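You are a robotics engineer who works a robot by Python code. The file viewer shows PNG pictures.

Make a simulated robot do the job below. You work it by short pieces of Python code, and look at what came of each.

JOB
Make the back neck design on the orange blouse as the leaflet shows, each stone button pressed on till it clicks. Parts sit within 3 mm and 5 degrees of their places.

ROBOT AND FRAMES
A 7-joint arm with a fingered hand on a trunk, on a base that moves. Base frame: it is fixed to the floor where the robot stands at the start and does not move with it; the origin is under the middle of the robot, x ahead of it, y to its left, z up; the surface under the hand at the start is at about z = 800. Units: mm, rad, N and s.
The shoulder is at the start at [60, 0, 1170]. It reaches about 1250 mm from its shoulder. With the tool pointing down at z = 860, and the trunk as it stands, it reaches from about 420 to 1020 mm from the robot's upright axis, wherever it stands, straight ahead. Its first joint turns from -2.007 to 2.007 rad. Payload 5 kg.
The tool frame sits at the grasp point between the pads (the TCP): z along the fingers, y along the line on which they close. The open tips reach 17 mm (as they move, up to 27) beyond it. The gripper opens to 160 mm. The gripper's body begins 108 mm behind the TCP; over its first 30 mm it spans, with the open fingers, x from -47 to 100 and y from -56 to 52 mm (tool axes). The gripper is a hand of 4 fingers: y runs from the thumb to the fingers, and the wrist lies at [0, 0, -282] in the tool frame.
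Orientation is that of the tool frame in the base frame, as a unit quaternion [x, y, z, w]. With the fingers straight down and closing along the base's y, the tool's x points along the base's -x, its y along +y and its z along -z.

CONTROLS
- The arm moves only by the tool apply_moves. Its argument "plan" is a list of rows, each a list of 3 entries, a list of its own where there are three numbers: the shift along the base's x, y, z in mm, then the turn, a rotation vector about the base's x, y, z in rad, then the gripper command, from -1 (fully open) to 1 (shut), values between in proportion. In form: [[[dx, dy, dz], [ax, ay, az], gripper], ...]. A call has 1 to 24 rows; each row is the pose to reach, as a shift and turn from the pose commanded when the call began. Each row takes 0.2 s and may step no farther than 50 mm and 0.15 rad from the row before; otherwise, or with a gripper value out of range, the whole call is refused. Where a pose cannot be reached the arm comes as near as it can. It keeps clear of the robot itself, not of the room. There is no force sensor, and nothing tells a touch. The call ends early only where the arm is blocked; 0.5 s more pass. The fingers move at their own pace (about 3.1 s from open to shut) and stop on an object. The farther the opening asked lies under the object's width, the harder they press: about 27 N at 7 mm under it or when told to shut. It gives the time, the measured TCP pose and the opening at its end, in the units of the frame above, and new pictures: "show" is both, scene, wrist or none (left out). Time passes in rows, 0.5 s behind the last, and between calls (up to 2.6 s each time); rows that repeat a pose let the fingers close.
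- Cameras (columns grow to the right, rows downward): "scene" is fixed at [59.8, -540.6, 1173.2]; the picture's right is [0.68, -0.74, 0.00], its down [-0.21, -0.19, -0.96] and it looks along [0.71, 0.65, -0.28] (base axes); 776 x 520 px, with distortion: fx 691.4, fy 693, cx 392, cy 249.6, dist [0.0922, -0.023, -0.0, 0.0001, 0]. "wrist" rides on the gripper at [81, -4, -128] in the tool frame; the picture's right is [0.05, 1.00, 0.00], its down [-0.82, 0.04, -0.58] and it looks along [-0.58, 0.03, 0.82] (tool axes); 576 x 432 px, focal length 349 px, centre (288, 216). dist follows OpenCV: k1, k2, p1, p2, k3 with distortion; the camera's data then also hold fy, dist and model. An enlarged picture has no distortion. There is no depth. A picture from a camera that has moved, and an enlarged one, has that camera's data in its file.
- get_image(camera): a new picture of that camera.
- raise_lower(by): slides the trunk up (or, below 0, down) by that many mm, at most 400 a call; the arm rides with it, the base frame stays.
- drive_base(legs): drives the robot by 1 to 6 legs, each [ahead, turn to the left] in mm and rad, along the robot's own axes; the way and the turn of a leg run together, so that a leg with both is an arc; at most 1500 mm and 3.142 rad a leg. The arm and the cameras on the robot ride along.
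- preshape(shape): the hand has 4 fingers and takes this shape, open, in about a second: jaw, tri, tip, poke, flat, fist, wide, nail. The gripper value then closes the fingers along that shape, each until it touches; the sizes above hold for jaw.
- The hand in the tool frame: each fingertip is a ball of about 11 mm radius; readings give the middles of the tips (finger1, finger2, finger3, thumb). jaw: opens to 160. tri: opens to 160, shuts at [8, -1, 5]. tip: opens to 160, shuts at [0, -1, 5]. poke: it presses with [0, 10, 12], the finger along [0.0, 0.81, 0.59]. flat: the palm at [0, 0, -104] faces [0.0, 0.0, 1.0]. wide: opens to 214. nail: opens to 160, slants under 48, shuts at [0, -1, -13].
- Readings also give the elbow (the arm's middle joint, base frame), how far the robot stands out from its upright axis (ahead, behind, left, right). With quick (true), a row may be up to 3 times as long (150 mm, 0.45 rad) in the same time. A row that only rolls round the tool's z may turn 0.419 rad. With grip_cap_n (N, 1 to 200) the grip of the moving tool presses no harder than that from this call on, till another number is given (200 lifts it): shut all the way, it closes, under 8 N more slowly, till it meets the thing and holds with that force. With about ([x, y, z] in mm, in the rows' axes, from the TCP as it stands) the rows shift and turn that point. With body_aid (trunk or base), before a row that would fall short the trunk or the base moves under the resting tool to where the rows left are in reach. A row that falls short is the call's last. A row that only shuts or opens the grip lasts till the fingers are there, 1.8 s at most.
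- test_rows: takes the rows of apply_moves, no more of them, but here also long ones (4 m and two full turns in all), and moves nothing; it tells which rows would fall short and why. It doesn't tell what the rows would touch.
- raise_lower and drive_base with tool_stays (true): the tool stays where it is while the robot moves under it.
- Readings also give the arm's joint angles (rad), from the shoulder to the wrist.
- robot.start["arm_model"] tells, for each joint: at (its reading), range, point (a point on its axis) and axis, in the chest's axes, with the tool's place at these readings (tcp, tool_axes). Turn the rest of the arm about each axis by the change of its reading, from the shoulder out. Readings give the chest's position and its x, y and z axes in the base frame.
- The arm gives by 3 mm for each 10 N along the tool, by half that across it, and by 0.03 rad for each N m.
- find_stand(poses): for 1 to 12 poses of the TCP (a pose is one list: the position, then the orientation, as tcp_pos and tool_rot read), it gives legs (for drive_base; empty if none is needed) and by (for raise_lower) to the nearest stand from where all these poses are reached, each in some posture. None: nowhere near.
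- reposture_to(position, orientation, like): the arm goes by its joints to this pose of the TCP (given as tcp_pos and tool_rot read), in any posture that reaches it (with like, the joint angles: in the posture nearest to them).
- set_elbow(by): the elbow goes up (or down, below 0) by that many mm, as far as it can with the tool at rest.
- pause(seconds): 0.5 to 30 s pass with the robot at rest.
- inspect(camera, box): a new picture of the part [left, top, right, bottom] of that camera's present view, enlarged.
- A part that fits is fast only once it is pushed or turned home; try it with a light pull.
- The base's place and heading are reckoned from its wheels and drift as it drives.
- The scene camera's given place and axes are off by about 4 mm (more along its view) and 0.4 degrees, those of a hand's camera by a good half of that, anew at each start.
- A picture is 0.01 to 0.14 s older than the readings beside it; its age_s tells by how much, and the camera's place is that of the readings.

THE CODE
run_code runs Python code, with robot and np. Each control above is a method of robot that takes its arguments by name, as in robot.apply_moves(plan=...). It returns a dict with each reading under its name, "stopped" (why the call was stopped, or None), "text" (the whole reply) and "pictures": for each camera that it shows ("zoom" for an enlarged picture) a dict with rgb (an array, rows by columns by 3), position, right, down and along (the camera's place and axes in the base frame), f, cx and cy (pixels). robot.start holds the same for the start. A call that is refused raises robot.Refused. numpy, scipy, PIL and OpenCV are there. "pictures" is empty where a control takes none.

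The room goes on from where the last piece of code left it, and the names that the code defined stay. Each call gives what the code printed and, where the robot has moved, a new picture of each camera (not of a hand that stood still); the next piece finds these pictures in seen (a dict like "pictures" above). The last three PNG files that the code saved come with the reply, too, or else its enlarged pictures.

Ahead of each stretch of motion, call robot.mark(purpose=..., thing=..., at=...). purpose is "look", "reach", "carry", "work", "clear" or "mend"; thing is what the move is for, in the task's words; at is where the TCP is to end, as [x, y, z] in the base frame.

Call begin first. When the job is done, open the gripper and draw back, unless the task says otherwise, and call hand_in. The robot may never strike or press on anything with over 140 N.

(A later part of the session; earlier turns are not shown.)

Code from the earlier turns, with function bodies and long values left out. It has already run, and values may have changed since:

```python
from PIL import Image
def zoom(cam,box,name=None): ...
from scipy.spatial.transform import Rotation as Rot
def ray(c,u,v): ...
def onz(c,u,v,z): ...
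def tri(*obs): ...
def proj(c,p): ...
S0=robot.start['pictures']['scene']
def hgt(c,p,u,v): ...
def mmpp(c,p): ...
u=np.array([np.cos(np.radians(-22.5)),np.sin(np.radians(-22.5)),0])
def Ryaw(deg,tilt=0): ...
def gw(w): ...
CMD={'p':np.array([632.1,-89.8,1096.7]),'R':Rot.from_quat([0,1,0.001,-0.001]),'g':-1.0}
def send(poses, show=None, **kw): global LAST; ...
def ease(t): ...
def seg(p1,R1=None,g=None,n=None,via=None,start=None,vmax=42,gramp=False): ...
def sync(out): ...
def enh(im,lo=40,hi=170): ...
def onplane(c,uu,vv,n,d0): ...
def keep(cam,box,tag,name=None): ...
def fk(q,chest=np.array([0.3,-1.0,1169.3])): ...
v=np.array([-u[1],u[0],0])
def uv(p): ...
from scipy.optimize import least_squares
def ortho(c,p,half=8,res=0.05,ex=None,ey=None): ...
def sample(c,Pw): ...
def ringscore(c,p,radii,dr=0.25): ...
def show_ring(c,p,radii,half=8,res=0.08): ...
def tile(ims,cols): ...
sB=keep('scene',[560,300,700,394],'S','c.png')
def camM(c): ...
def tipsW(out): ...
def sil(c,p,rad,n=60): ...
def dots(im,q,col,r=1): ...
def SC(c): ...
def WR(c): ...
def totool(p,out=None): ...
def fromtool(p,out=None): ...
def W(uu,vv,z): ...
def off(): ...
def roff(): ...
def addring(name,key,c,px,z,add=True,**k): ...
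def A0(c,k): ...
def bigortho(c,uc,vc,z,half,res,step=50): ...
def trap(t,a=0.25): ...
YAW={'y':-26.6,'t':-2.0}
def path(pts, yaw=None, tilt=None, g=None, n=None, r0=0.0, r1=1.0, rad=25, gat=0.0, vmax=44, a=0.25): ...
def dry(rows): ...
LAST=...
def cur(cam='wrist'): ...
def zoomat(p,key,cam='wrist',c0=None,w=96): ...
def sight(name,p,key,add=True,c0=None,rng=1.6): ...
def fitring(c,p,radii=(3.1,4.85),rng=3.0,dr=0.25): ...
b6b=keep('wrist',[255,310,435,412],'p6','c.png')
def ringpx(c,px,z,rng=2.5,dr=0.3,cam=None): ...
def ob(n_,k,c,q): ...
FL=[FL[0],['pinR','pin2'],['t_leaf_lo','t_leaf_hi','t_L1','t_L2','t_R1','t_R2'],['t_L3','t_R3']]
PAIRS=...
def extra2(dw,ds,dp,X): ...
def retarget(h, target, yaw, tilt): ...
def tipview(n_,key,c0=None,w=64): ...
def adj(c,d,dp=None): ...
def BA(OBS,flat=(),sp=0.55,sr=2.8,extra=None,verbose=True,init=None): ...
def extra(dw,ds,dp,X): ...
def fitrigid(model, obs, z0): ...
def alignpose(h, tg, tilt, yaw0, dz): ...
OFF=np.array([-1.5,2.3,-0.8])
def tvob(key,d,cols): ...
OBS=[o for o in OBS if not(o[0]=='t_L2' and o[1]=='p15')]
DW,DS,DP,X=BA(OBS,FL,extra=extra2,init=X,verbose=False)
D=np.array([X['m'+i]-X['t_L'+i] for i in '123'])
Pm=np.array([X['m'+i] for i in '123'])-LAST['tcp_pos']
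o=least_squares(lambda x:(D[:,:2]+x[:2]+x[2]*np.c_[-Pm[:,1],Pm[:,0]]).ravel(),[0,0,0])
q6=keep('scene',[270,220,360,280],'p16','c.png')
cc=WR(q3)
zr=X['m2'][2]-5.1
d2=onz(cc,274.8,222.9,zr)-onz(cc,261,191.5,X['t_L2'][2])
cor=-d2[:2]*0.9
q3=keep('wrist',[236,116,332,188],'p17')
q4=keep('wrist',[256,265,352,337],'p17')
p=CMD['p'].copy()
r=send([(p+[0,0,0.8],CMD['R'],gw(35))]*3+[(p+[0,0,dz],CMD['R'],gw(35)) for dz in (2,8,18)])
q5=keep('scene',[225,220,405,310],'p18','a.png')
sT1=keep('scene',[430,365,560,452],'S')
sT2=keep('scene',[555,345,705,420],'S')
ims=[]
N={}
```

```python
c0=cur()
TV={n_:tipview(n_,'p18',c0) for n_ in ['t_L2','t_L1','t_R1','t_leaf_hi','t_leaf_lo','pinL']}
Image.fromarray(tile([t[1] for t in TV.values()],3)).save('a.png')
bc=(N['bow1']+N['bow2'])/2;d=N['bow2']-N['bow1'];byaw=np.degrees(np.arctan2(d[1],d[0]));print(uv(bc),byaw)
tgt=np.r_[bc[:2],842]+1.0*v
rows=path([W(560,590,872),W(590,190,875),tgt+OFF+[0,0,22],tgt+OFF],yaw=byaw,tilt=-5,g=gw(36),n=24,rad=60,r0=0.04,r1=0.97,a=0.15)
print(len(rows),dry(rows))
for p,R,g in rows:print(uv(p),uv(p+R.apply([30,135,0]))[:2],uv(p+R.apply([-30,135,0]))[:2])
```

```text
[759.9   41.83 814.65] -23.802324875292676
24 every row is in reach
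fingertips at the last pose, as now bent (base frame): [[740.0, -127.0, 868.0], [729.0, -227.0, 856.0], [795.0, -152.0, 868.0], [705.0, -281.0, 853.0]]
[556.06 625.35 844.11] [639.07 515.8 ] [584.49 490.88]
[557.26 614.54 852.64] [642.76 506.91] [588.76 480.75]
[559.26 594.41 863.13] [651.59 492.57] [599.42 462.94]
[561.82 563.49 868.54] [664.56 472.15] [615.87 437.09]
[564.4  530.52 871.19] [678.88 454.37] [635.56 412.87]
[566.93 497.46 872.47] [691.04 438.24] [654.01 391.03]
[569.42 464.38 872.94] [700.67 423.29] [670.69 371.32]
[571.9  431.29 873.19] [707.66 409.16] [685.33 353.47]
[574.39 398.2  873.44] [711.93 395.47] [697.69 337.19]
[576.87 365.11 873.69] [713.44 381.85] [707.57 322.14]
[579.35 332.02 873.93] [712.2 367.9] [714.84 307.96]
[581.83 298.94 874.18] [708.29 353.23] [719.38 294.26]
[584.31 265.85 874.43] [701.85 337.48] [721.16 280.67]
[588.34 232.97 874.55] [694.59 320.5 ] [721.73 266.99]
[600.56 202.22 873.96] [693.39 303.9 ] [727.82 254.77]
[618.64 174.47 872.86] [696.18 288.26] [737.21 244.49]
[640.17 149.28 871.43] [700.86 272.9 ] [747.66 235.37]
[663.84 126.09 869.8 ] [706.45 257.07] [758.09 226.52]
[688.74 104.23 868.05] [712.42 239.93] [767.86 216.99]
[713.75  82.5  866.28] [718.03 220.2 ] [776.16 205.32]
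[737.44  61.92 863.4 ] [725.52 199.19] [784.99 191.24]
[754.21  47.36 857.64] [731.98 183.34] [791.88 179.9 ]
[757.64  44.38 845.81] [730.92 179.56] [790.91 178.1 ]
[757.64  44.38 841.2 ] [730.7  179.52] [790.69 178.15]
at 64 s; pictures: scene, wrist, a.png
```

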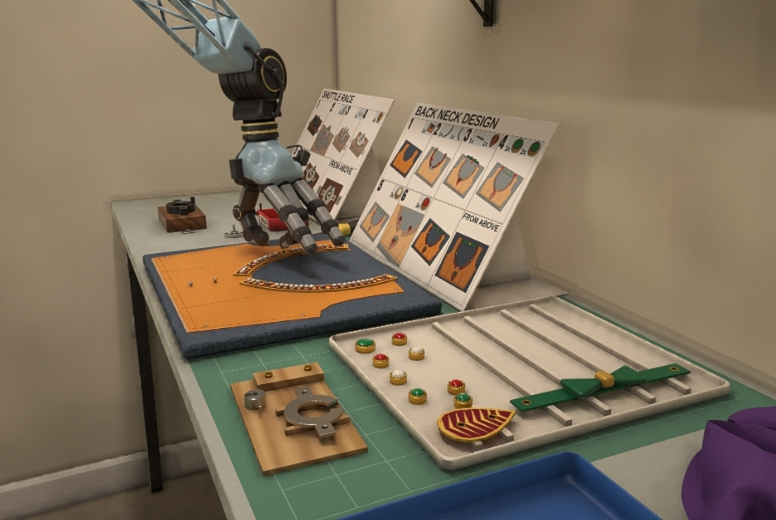

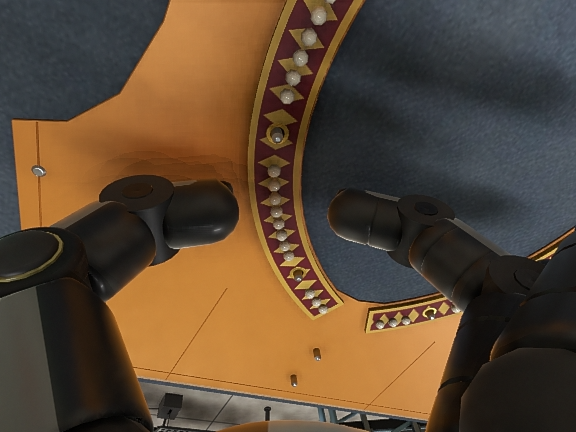

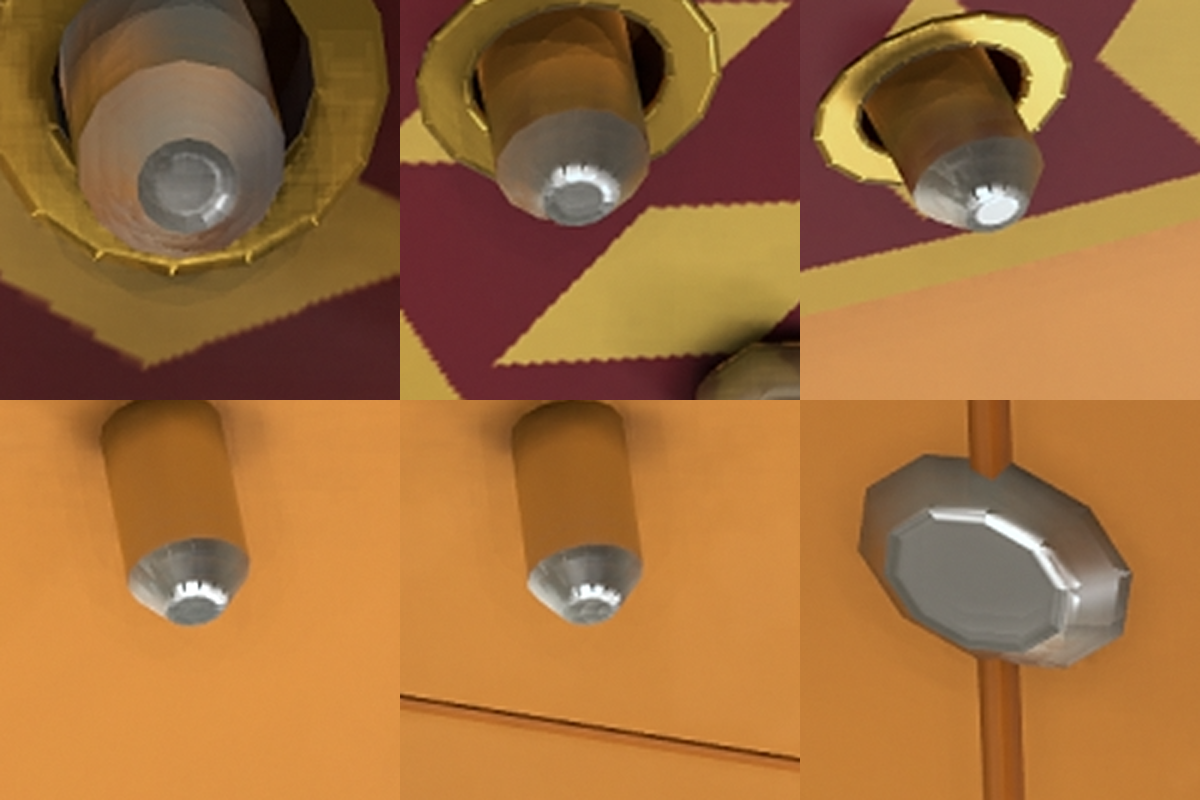

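```python
tvob('p18',dict(t_L2=(186,185),t_L1=(577,201),t_R1=(997,211),t_leaf_hi=(195,609),t_leaf_lo=(590,609),pinL=(980,581)),3)
rows=[(p,R,CMD['g']) for p,R,g in rows]
robot.mark(purpose='reach',thing='green bow',at=list(tgt))
r=send(rows)
print(uv(r['tcp_pos']),r['fingertips'],r['joint angles'])
h1=keep('wrist',[200,100,380,235],'p19','a.png')
h2=keep('scene',[550,310,670,410],'p19','b.png')
DW,DS,DP,X=BA(OBS,FL,extra=extra2,init=X,verbose=False)
for k in X:
    if k.startswith('t_'):print(k,X[k])
```

```text
t 69.3 tcp [718.1, -250.8, 842.5] err [ 1.15 -1.87  1.3 ] roterr(mrad) [-1.37  0.28  0.22] w 34.8 tips [-0.8, 28.4, -11.2] [0.8, -31.3, -13.5]
[759.41  43.1  842.5 ] [[30.0, 124.2, -14.8], [-0.8, 28.4, -11.2], [-30.4, 124.6, -15.5], [0.8, -31.3, -13.5]] [0.686, 0.88, 0.405, 1.682, -0.372, 0.654, -1.276]
cost 78.5 n 149 dw [ 0.39  0.99 -0.99 -1.19  2.24 -0.27] ds [ 1.33  5.2  -8.74 -3.9  -0.03  1.59]
t_L1 [694.12 353.1  830.47]
t_L2 [778.62 370.93 830.43]
t_L3 [871.1  331.49 833.27]
t_R1 [655.14 257.8  830.43]
t_R2 [702.49 185.56 830.48]
t_R3 [795.44 147.59 833.26]
t_leaf_hi [613.52 330.65 830.49]
t_leaf_lo [580.36 344.26 830.47]
at 69 s; pictures: scene, wrist, a.png, b.png
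```

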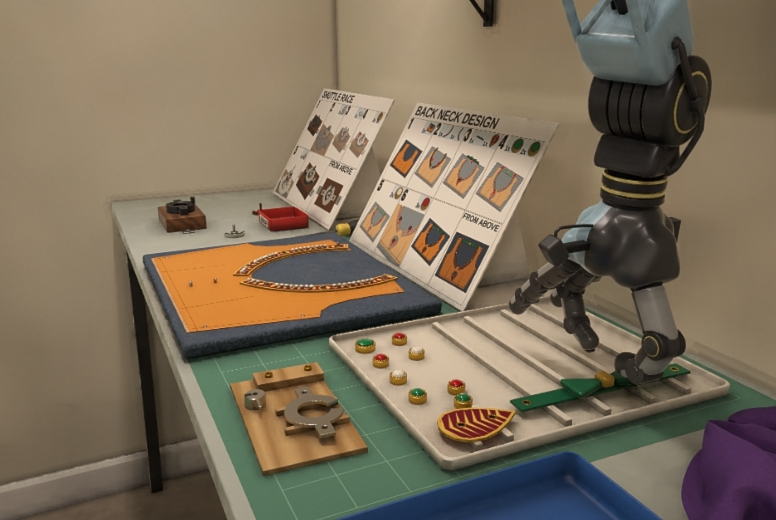

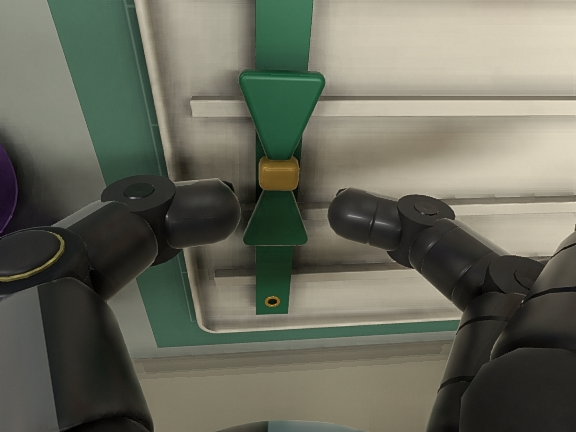

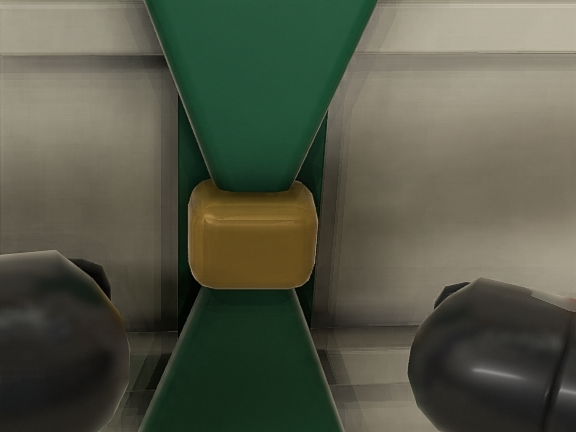

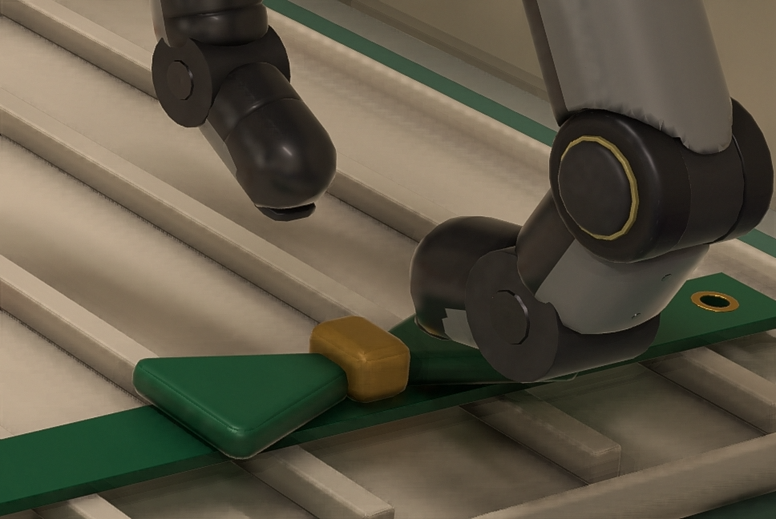

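```python
def boxpts(c,sx,sy,z0,z1,yawd):
    Rz=Rot.from_rotvec([0,0,np.radians(yawd)]);P_=[]
    for zz in (z0,z1):
        for a in np.linspace(-1,1,9):
            P_+=[[a*sx,sy,zz],[a*sx,-sy,zz],[sx,a*sy,zz],[-sx,a*sy,zz]]
    for a in np.linspace(z0,z1,7):
        P_+=[[i*sx,j*sy,a] for i in(-1,1) for j in (-1,1)]
    return Rz.apply(P_)+[c[0],c[1],0]
c0=cur();ims=[]
pb=sight('bow2',N['bow2'],'p19',add=False,c0=c0,rng=3);print(uv(pb-N['bow2']))
k1=keep('wrist',[232,138,328,210],'p19');k2=keep('scene',[575,355,635,395],'p19')
o_=[]
for c_,cc in ((k1,WR(k1)),(k2,SC(k2))):
    im=c_['rgb'].copy();dots(im,proj(cc,boxpts(bc,7,10,814.4,826.4,byaw)),(255,255,0),1);o_.append(im)
Image.fromarray(tile(o_,2)).save('a.png')
tx=Rot.from_quat(LAST['tool_rot']).apply([1,0,0]);t0=np.array(LAST['tcp_pos'])@tx
for nm,q,xx in [('thumb cap',(513,316),13),('housing low',(522,382),12),('fnail low',(281,221),4),('fnail top',(283,211),4),('fnail far',(314,210),-4)]:
    print(nm,totool(onplane(SC(h2),*q,tx,t0+xx)))
```

```text
bow2 p19 [856.67  39.88 814.65] 1.009 [296.06 202.1 ]
[-2.53  0.3   0.  ]
thumb cap [ 13.   -55.58 -20.89]
housing low [ 12.   -59.74  -8.43]
fnail low [ 4.   20.81  0.34]
fnail top [ 4.   20.67 -2.15]
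fnail far [-4.   20.18 -1.1 ]
at 69 s; pictures: a.png
```

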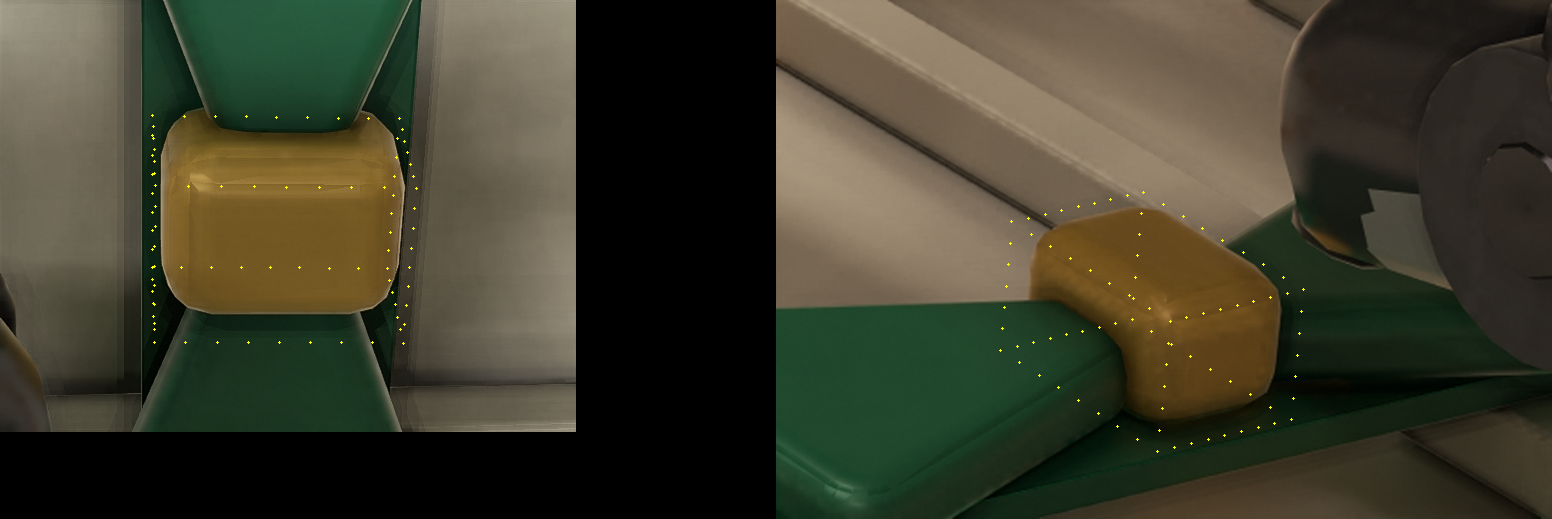

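```python
p=CMD['p']-0.9*u+1.3*v;p[2]=819.2
robot.mark(purpose='reach',thing='green bow',at=list(p-off()))
r=send(path([p],n=4,a=0.45))
print(uv(r['tcp_pos']))
k1=keep('wrist',[212,138,356,246],'p20');k2=keep('scene',[565,335,665,402],'p20')
Image.fromarray(tile([k1['rgb'],k2['rgb']],2)).save('a.png')
```

```text
t 70.3 tcp [718.6, -249.3, 819.2] err [ 1.98 -1.92  0.  ] roterr(mrad) [-0.96  2.23  0.3 ] w 34.8 tips [-0.8, 28.4, -11.2] [0.8, -31.3, -13.5]
[759.3   44.67 819.2 ]
at 70 s; pictures: scene, wrist, a.png
```

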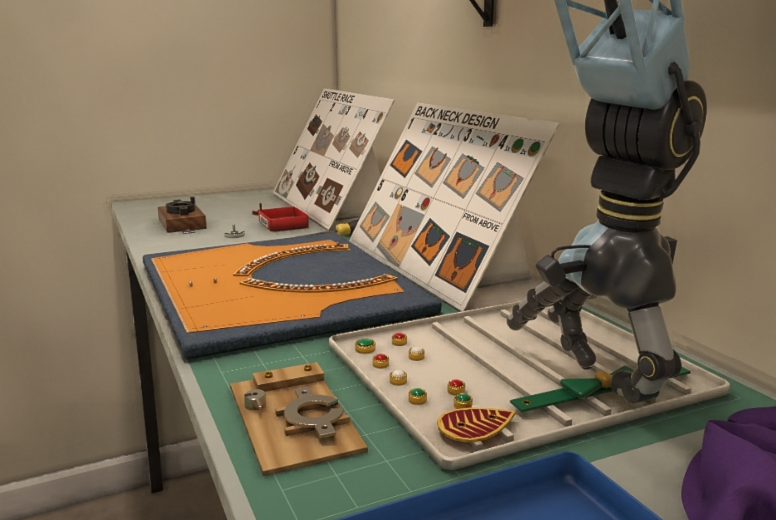

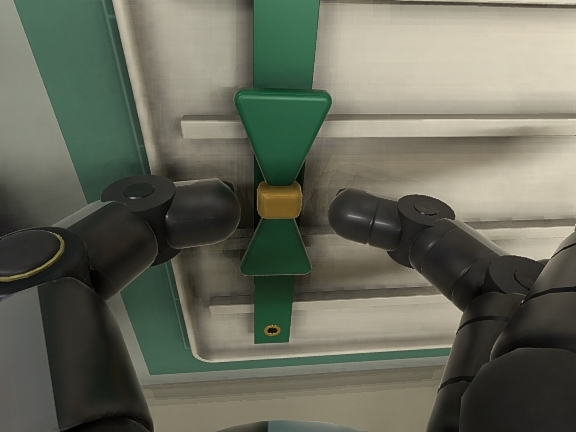

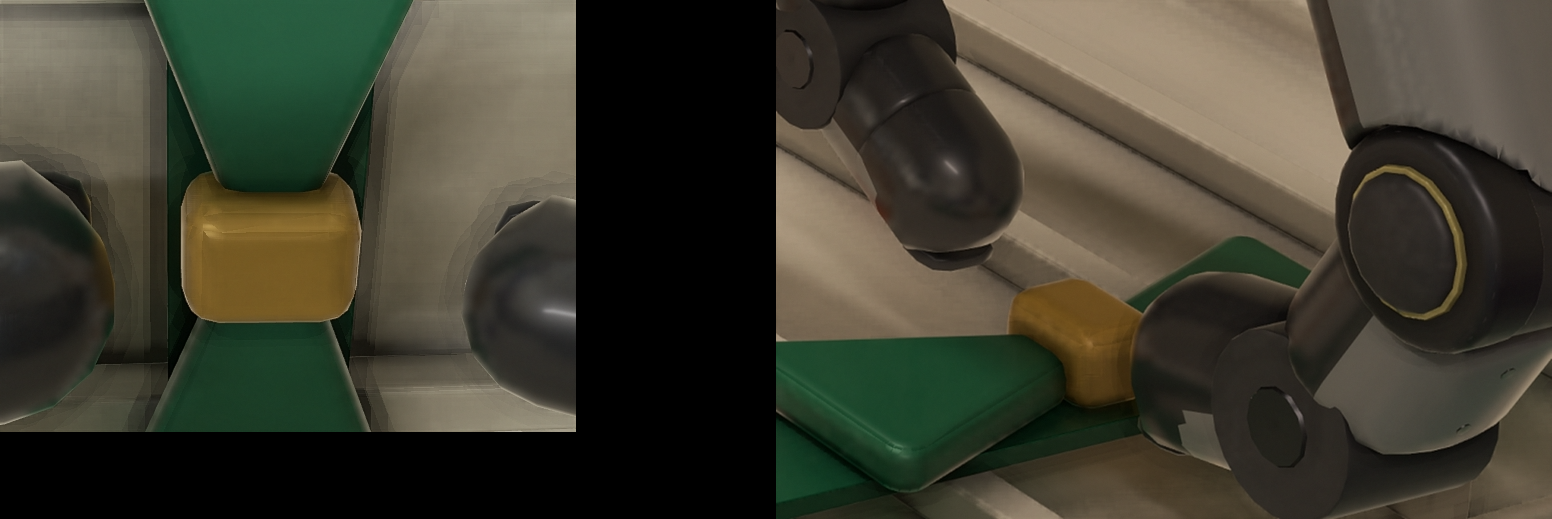

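```python
r=send([(CMD['p'],CMD['R'],1.0)]*2,grip_cap_n=6)
print(r['fingertips'])
robot.mark(purpose='carry',thing='green bow',at=list(CMD['p']-off()+[0,0,24]))
r=send(path([CMD['p']+[0,0,24]],n=4,a=0.3))
print(uv(r['tcp_pos']),r['fingertips'])
k1=keep('wrist',[212,138,356,246],'p21');k2=keep('scene',[500,315,710,410],'p21')
Image.fromarray(tile([k1['rgb'],k2['rgb']],2)).save('a.png')
```

```text
t 72.2 tcp [718.4, -248.8, 820.7] err [ 1.78 -1.42  1.5 ] roterr(mrad) [-1.37  0.28  0.22] w 11.5 tips [0.3, 14.1, -11.5] [-0.7, -22.0, -14.2]
[[30.5, 107.3, -1.7], [0.3, 14.1, -11.5], [-29.7, 107.9, -2.0], [-0.7, -22.0, -14.2]]
t 73.5 tcp [716.5, -250.1, 843.2] err [-0.12 -2.72  0.  ] roterr(mrad) [-1.37  0.28  0.22] w 9.4 tips [0.4, 12.9, -11.8] [0.5, -21.9, -13.1]
[757.67  43.13 843.2 ] [[29.6, 96.1, 3.4], [0.4, 12.9, -11.8], [-30.3, 95.5, 3.6], [0.5, -21.9, -13.1]]
at 73 s; pictures: scene, wrist, a.png
```

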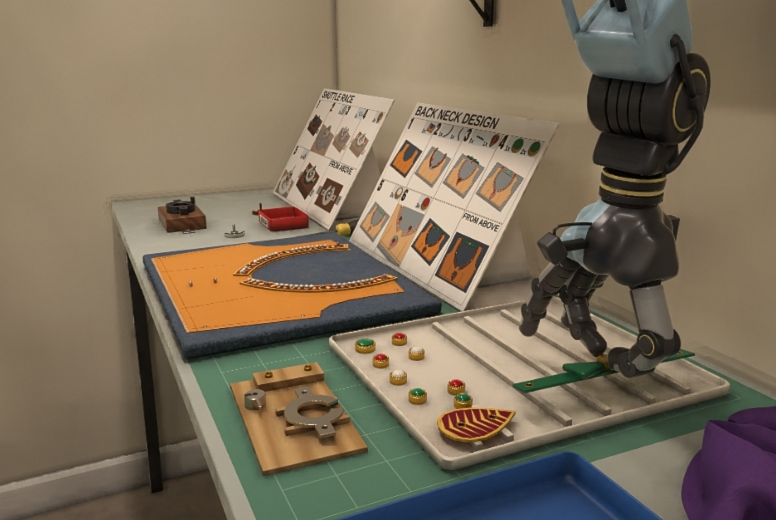

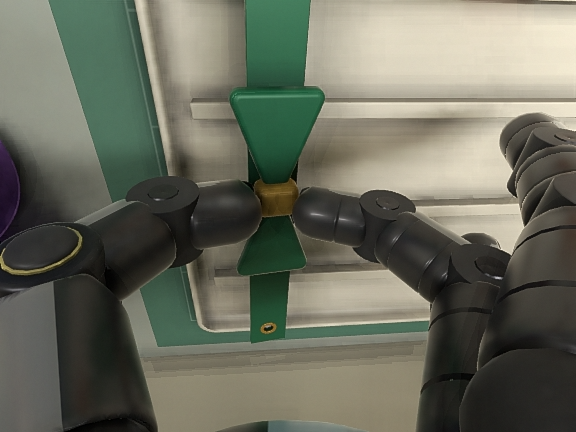

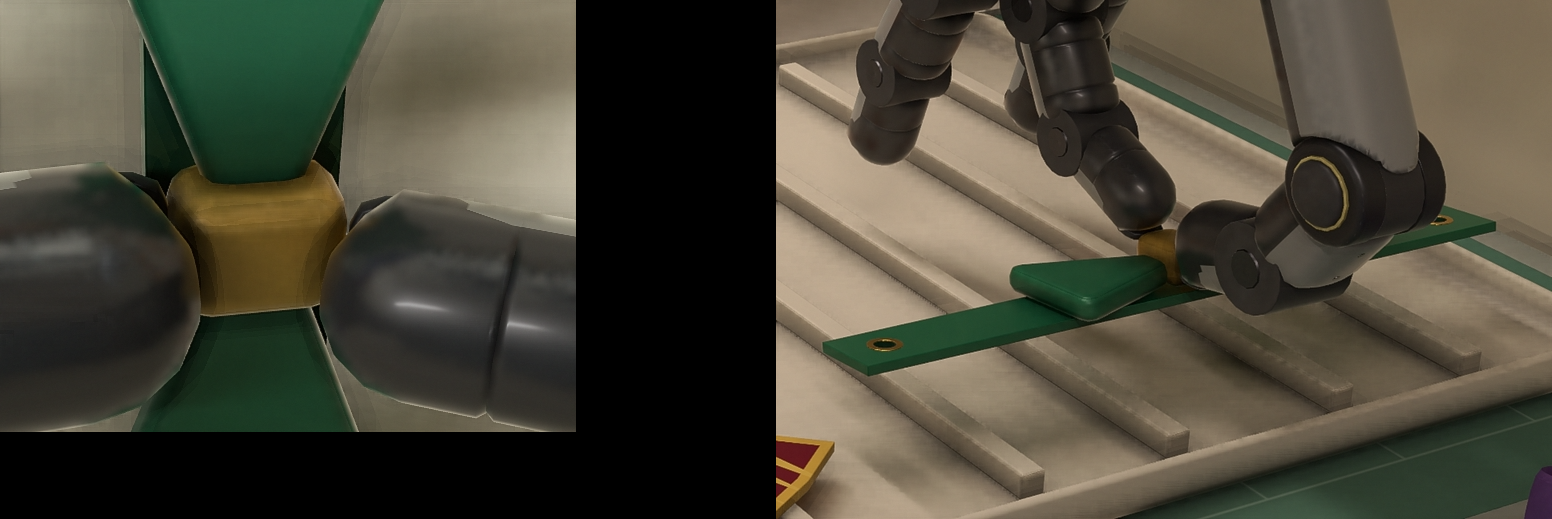

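```python
ims=[]
w2_=keep('wrist',[220,292,316,364],'p21');s1_=keep('scene',[500,365,570,412],'p21');s2_=keep('scene',[640,335,710,382],'p21')
Image.fromarray(tile([w2_['rgb'],s1_['rgb'],s2_['rgb']],2)).save('a.png')
```

```text
at 73 s; pictures: a.png
```

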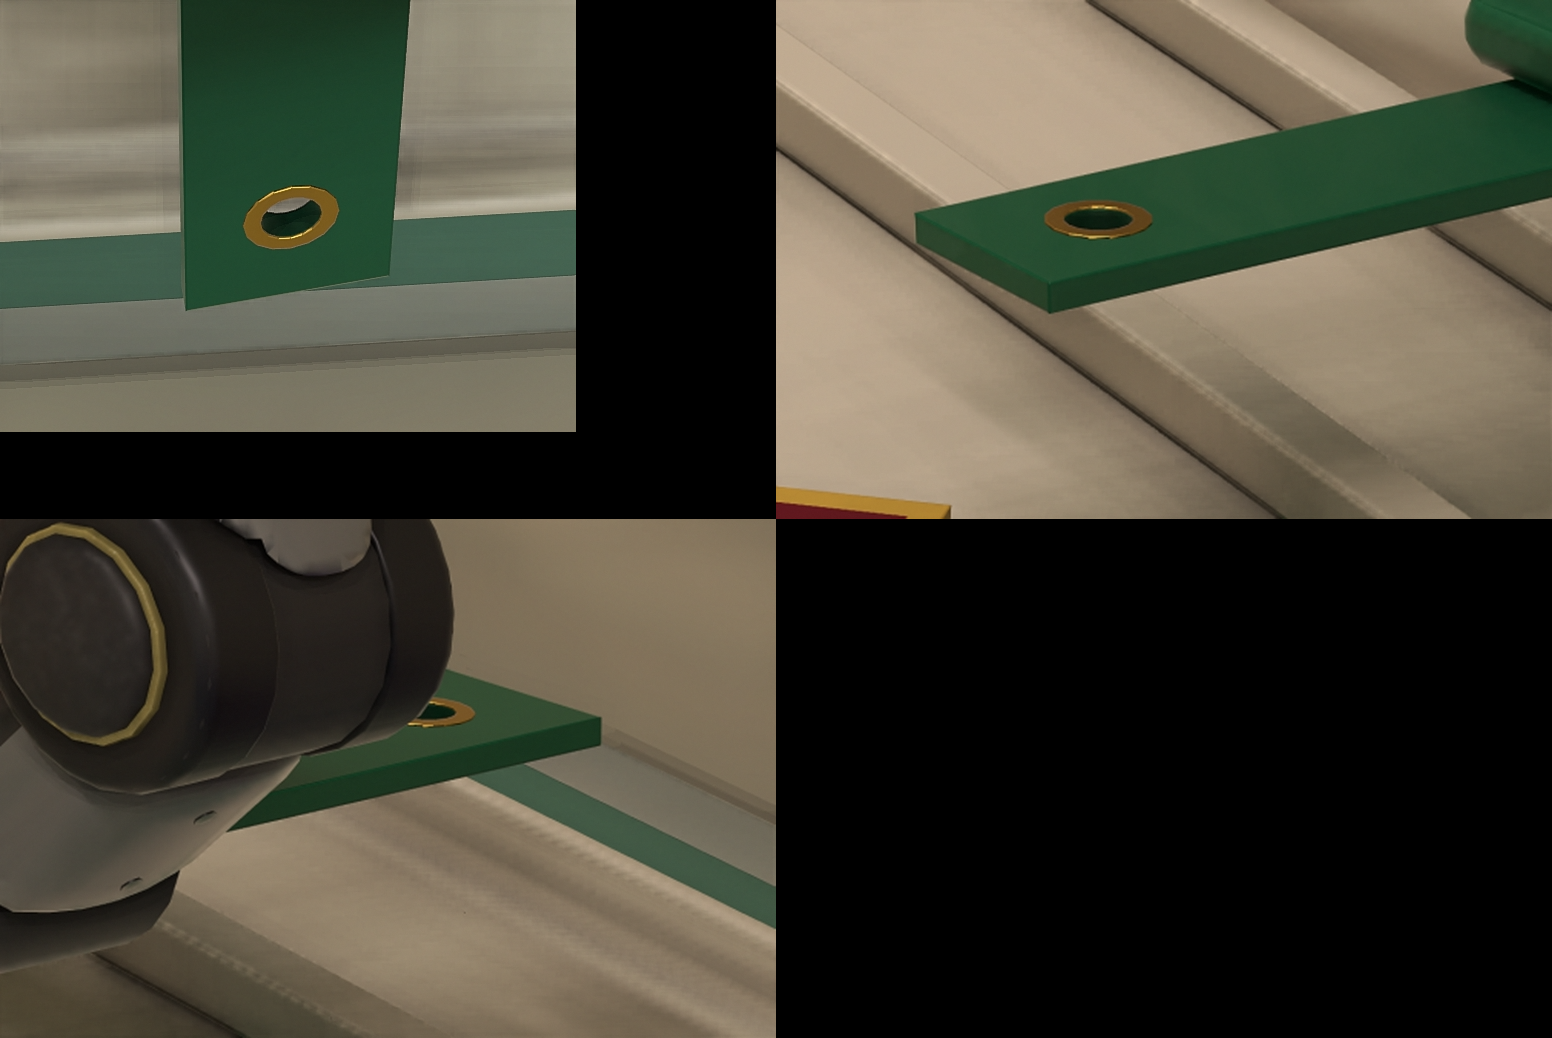

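```python
Lb=np.linalg.norm(X['bow1']-X['bow2'])/2;print(Lb,uv(onz(SC(sB),727,392,814.4)-X['bow2']),uv(onz(SC(sB),644,351,814.4)-X['bow2']))
E=Lb+12.2
MB={'n':np.array([-Lb,0,0.25]),'f':np.array([Lb,0,0.25]),'nl':np.array([-E,11,0]),'nr':np.array([-E,-11,0]),'fl':np.array([E,11,0]),'fr':np.array([E,-11,0])}
obs=[('f',WR(w2_),np.array([291.5,217])),('fr',WR(w2_),np.array([186,310])),('fl',WR(w2_),np.array([388.5,274])),
('n',SC(s1_),np.array([1098.5-776,219])),('nl',SC(s1_),np.array([917-776,213])),('nr',SC(s1_),np.array([1050-776,283])),('fr',SC(s2_),np.array([601,717-519]))]
T=fitrigid(MB,obs,838)
hBow={k:totool(p) for k,p in T.items()}
for k in T:print(k,T[k],hBow[k])
print('roll world',np.degrees(np.arcsin((T['fl'][2]-T['fr'][2])/22)),'pitch',np.degrees(np.arcsin((T['f'][2]-T['n'][2])/2/Lb)))
```

```text
99.42375676212848 [ 12.51 -11.11  -0.13] [12.02 10.48 -0.13]
rigid res [ 0.03  0.12 -0.13 -0.37  0.15 -0.11 -0.32  0.03  0.17 -0.09  0.13  0.06  0.24 -0.31] tilt deg [ -7.48   2.93 -24.14]
n [ 626.45 -214.09  835.42] [96.93 -4.03  7.43]
f [ 807.93 -295.34  836.76] [-101.91   -5.05    6.06]
nl [ 619.76 -199.2   833.56] [109.05   6.7   10.22]
nr [ 610.84 -219.08  836.63] [109.2  -14.74   5.29]
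fl [ 823.52 -290.42  835.06] [-114.19    5.55    8.68]
fr [ 814.6  -310.3   838.13] [-114.04  -15.89    3.75]
roll world -8.027231051181703 pitch 0.3853771262961945
at 73 s; pictures: none, as the robot has not moved
```

```python
pt,yw=alignpose([hBow['n'],hBow['f']],[X['t_R3'],X['t_L3']],-9,67,8.0);print(pt,yw,uv(pt))
rows=path([W(735,70,866),W(620,210,868),W(630,470,866),pt+OFF+[0,0,14],pt+OFF],yaw=yw,tilt=-9,n=22,rad=45,r0=0.08,r1=0.8)
print(len(rows),dry(rows))
for p,R,g in rows:print(uv(p),uv(p+R.apply(hBow['fr'])),uv(p+R.apply([0,-77,-60])))
```

```text
fit [ 0.    0.01 -0.   -0.01] heights over tips [8.   9.18]
[829.16 238.51 849.22] 67.99231766775792 [674.77 537.66 849.22]
22 every row is in reach
fingertips at the last pose, as now bent (base frame): [[729.0, 246.0, 861.0], [819.0, 242.0, 862.0], [752.0, 302.0, 861.0], [851.0, 229.0, 859.0]]
[755.04  47.58 844.98] [868.7   29.49 839.85] [753.18 -34.34 898.04]
[749.97  53.26 850.3 ] [863.65  35.33 845.18] [748.22 -28.66 903.36]
[741.14  63.28 858.01] [855.41  49.59 852.86] [742.43 -18.74 910.93]
[727.5   79.48 862.57] [842.52  75.8  857.37] [735.94  -2.32 915.18]
[709.77 100.83 865.28] [824.42 110.8  859.99] [727.89  20.35 917.47]
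[688.59 126.51 866.7 ] [801.24 150.05 861.33] [716.23  48.49 918.45]
[666.95 152.84 867.18] [775.99 189.61 861.74] [703.77  78.42 918.51]
[645.47 179.3  867.55] [749.36 228.79 862.03] [691.01 109.56 918.45]
[631.35 210.16 867.71] [728.61 271.64 862.1 ] [685.02 146.11 918.17]
[625.   243.6  867.65] [714.25 316.22 861.96] [686.08 186.2  917.68]
[623.12 277.63 867.47] [703.1  360.34 861.7 ] [690.79 227.73 917.06]
[623.91 311.7  867.22] [693.48 403.34 861.37] [697.25 270.06 916.38]
[625.22 345.77 866.96] [683.39 445.03 861.03] [703.22 313.03 915.68]
[626.53 379.83 866.69] [672.47 485.31 860.69] [708.11 356.51 914.97]
[627.84 413.89 866.43] [660.91 524.08 860.35] [711.85 400.38 914.27]
[630.51 447.85 866.07] [651.94 560.88 859.92] [715.69 443.12 913.52]
[639.11 479.96 865.26] [654.27 594.   859.07] [724.53 479.93 912.51]
[651.44 504.91 864.19] [665.57 619.08 858.  ] [736.87 505.65 911.41]
[662.75 523.34 862.51] [676.88 637.51 856.32] [748.19 524.07 909.73]
[670.63 536.17 859.1 ] [684.76 650.34 852.91] [756.07 536.91 906.32]
[672.5  539.21 851.52] [686.63 653.38 845.33] [757.94 539.95 898.74]
[672.5  539.21 848.42] [686.63 653.38 842.23] [757.94 539.95 895.64]
at 73 s; pictures: scene, wrist
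```

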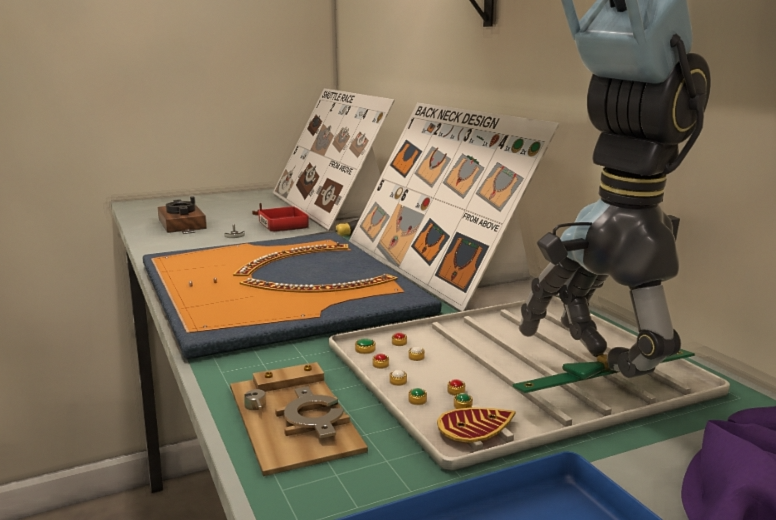

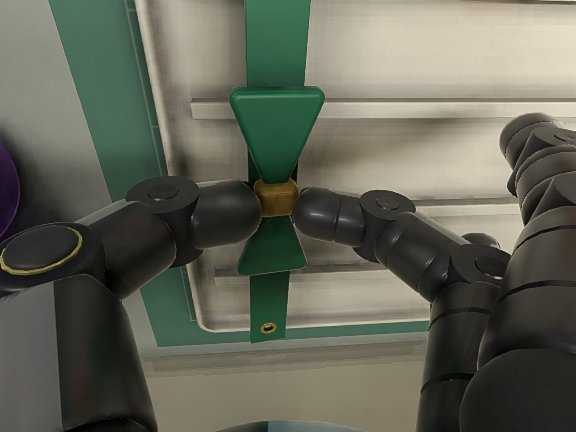

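```python
robot.mark(purpose='carry',thing='green bow',at=list(pt))
r=send(rows)
print(uv(r['tcp_pos']),r['fingertips'],r['joint angles'])
w2_=keep('wrist',[220,285,316,357],'p22');s1_=keep('scene',[350,245,420,292],'p22');s2_=keep('scene',[305,215,375,262],'p22')
Image.fromarray(tile([w2_['rgb'],s1_['rgb'],s2_['rgb']],2)).save('a.png')
```

```text
t 78.5 tcp [828.5, 238.7, 848.7] err [ 0.84 -2.11  0.28] roterr(mrad) [ 5.43 -0.95  1.13] w 9.3 tips [0.4, 12.9, -11.8] [0.5, -21.9, -13.1]
[674.09 537.58 848.7 ] [[30.1, 94.2, 4.2], [0.4, 12.9, -11.8], [-29.7, 95.0, 4.0], [0.5, -21.9, -13.1]] [0.117, 1.178, 0.752, 1.208, -0.656, 1.124, -2.122]
at 79 s; pictures: scene, wrist, a.png
```

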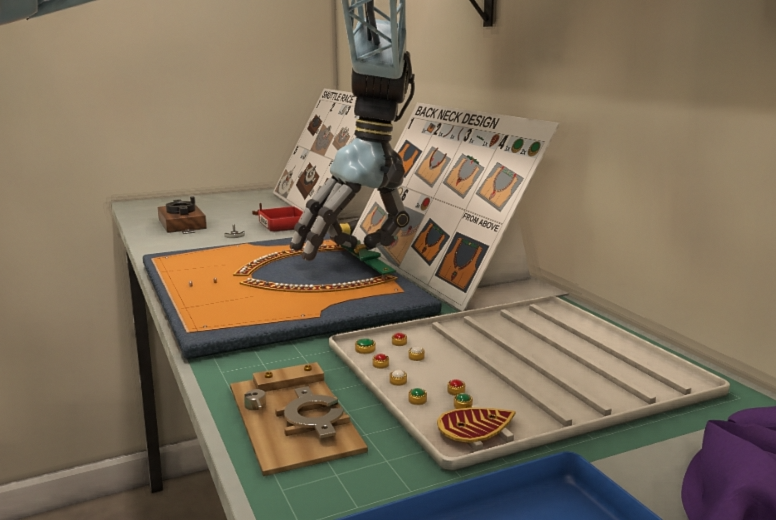

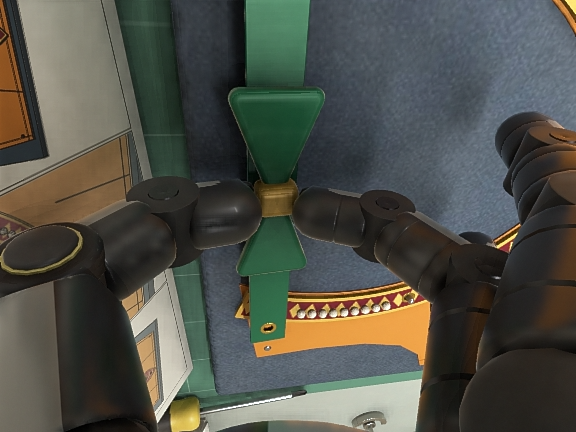

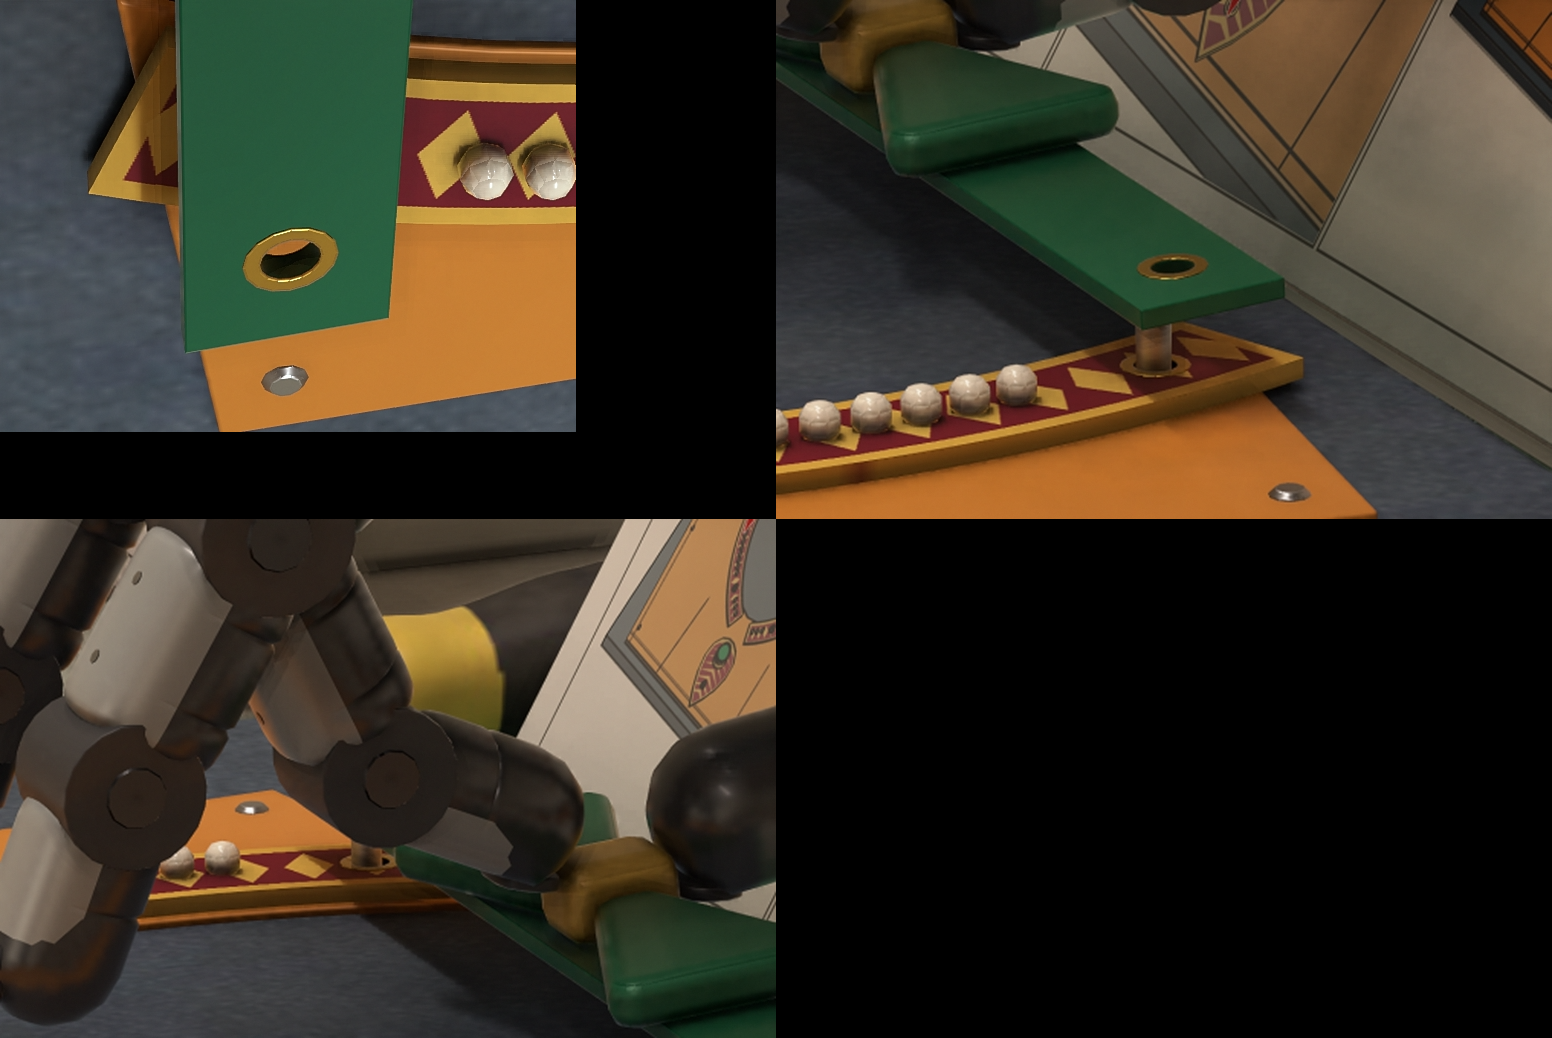

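```python
c0=cur()
X['pinL3']=onz(SC(s2_),252,287,823.4);FL[1].append('pinL3')
ob('pinL3','S',s2_,(252,287));ob('pinL3','p22',w2_,(284,384));ob('pinR','S',s1_,(1290-776,489))
TV={n_:tipview(n_,'p22',c0) for n_ in ['t_L2','pinL3']}
Image.fromarray(tile([t[1] for t in TV.values()],2)).save('a.png')
print(uv(X['pinL3']))
```

```text
[675.42 687.5  823.4 ]
at 79 s; pictures: a.png
```

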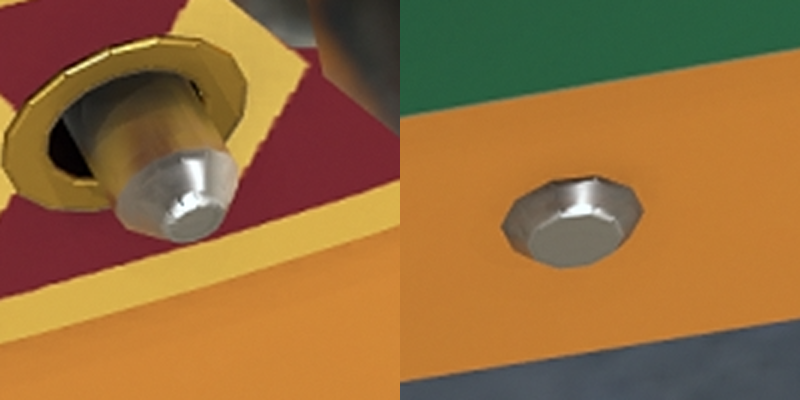

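```python
OBS=[o for o in OBS if not(o[0]=='pinL3' and o[1]=='p22')]
tvob('p22',dict(t_L2=(196,218),pinL3=(575,240)),2)
PAIRS+=[('pinL3','t_L3','pinR','t_R3'),('pinL3','t_L2','pinR','t_R2')]
DW,DS,DP,X=BA(OBS,FL,extra=extra2,init=X,verbose=False);print(DP['p22'])
cw=adj(w2_,DW,DP['p22'])
obs=[('f',cw,np.array([290.5,259.5])),('fr',cw,np.array([187.5,352])),('fl',cw,np.array([388.5,318])),
('n',SC(s1_),np.array([1172.5-776,266.5])),('nl',SC(s1_),np.array([1142-776,311])),('nr',SC(s1_),np.array([1283.5-776,281]))]
T=fitrigid(MB,obs,841)
print(T['n']-X['t_R3'],T['f']-X['t_L3'],uv(T['n']-X['t_R3']),uv(T['f']-X['t_L3']))
print({k:totool(T[k]) for k in 'nf'},fromtool(hBow['n'])-X['t_R3'],fromtool(hBow['f'])-X['t_L3'])
```

```text
cost 82.8 n 157 dw [ 0.4   0.94 -0.96 -1.12  2.29  0.16] ds [ 0.93  5.31 -8.83 -3.75  0.44  1.76]
[-0.3   0.03 -0.48 -1.82  1.58  0.54]
rigid res [ 0.07  0.36 -0.16 -0.22  0.11 -0.11  0.25  0.26 -0.22 -0.06 -0.   -0.17] tilt deg [-0.88 -3.32 68.29]
[ 3.05 -1.09  6.56] [ 0.83 -0.29  7.98] [3.23 0.16 6.56] [0.87 0.05 7.98]
{'n': array([96.61, -8.02,  7.23]), 'f': array([-102.23,   -7.12,    6.99])} [-0.76  0.1   6.99] [-1.05  0.12  9.23]
at 79 s; pictures: none, as the robot has not moved
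```

```python
def corr(Ph,Pt):
    D=np.array(Ph)-np.array(Pt);Pm=np.array(Ph)-LAST['tcp_pos']
    o=least_squares(lambda x:(D[:,:2]+x[:2]+x[2]*np.c_[-Pm[:,1],Pm[:,0]]).ravel(),[0,0,0]);print('corr',o.x[:2],np.degrees(o.x[2]),o.fun)
    return o.x[:2],np.degrees(o.x[2])
dxy,dy=corr([T['n'],T['f']],[X['t_R3'],X['t_L3']])
p=CMD['p']+[dxy[0],dxy[1],-2.5]
robot.mark(purpose='carry',thing='green bow',at=list(p-off()))
r=send(path([p],yaw=YAW['y']+dy,n=3,a=0.45))
w2_=keep('wrist',[220,285,316,357],'p23');s1_=keep('scene',[350,245,420,292],'p23');s2_=keep('scene',[305,215,375,262],'p23')
Image.fromarray(tile([w2_['rgb'],s1_['rgb'],s2_['rgb']],2)).save('a.png')
c0=cur();TV={n_:tipview(n_,'p23',c0) for n_ in ['t_L2','pinL3']}
Image.fromarray(tile([t[1] for t in TV.values()],2)).save('b.png')
```

```text
corr [-1.94  0.77] -0.6798334893881869 [ 0.01  0.04 -0.01 -0.04]
t 79.4 tcp [826.8, 239.1, 846.2] err [ 1.08 -2.48  0.28] roterr(mrad) [ 4.13 -3.48  3.  ] w 9.3 tips [0.4, 12.9, -11.8] [0.5, -21.9, -13.1]
at 79 s; pictures: scene, wrist, a.png, b.png
```

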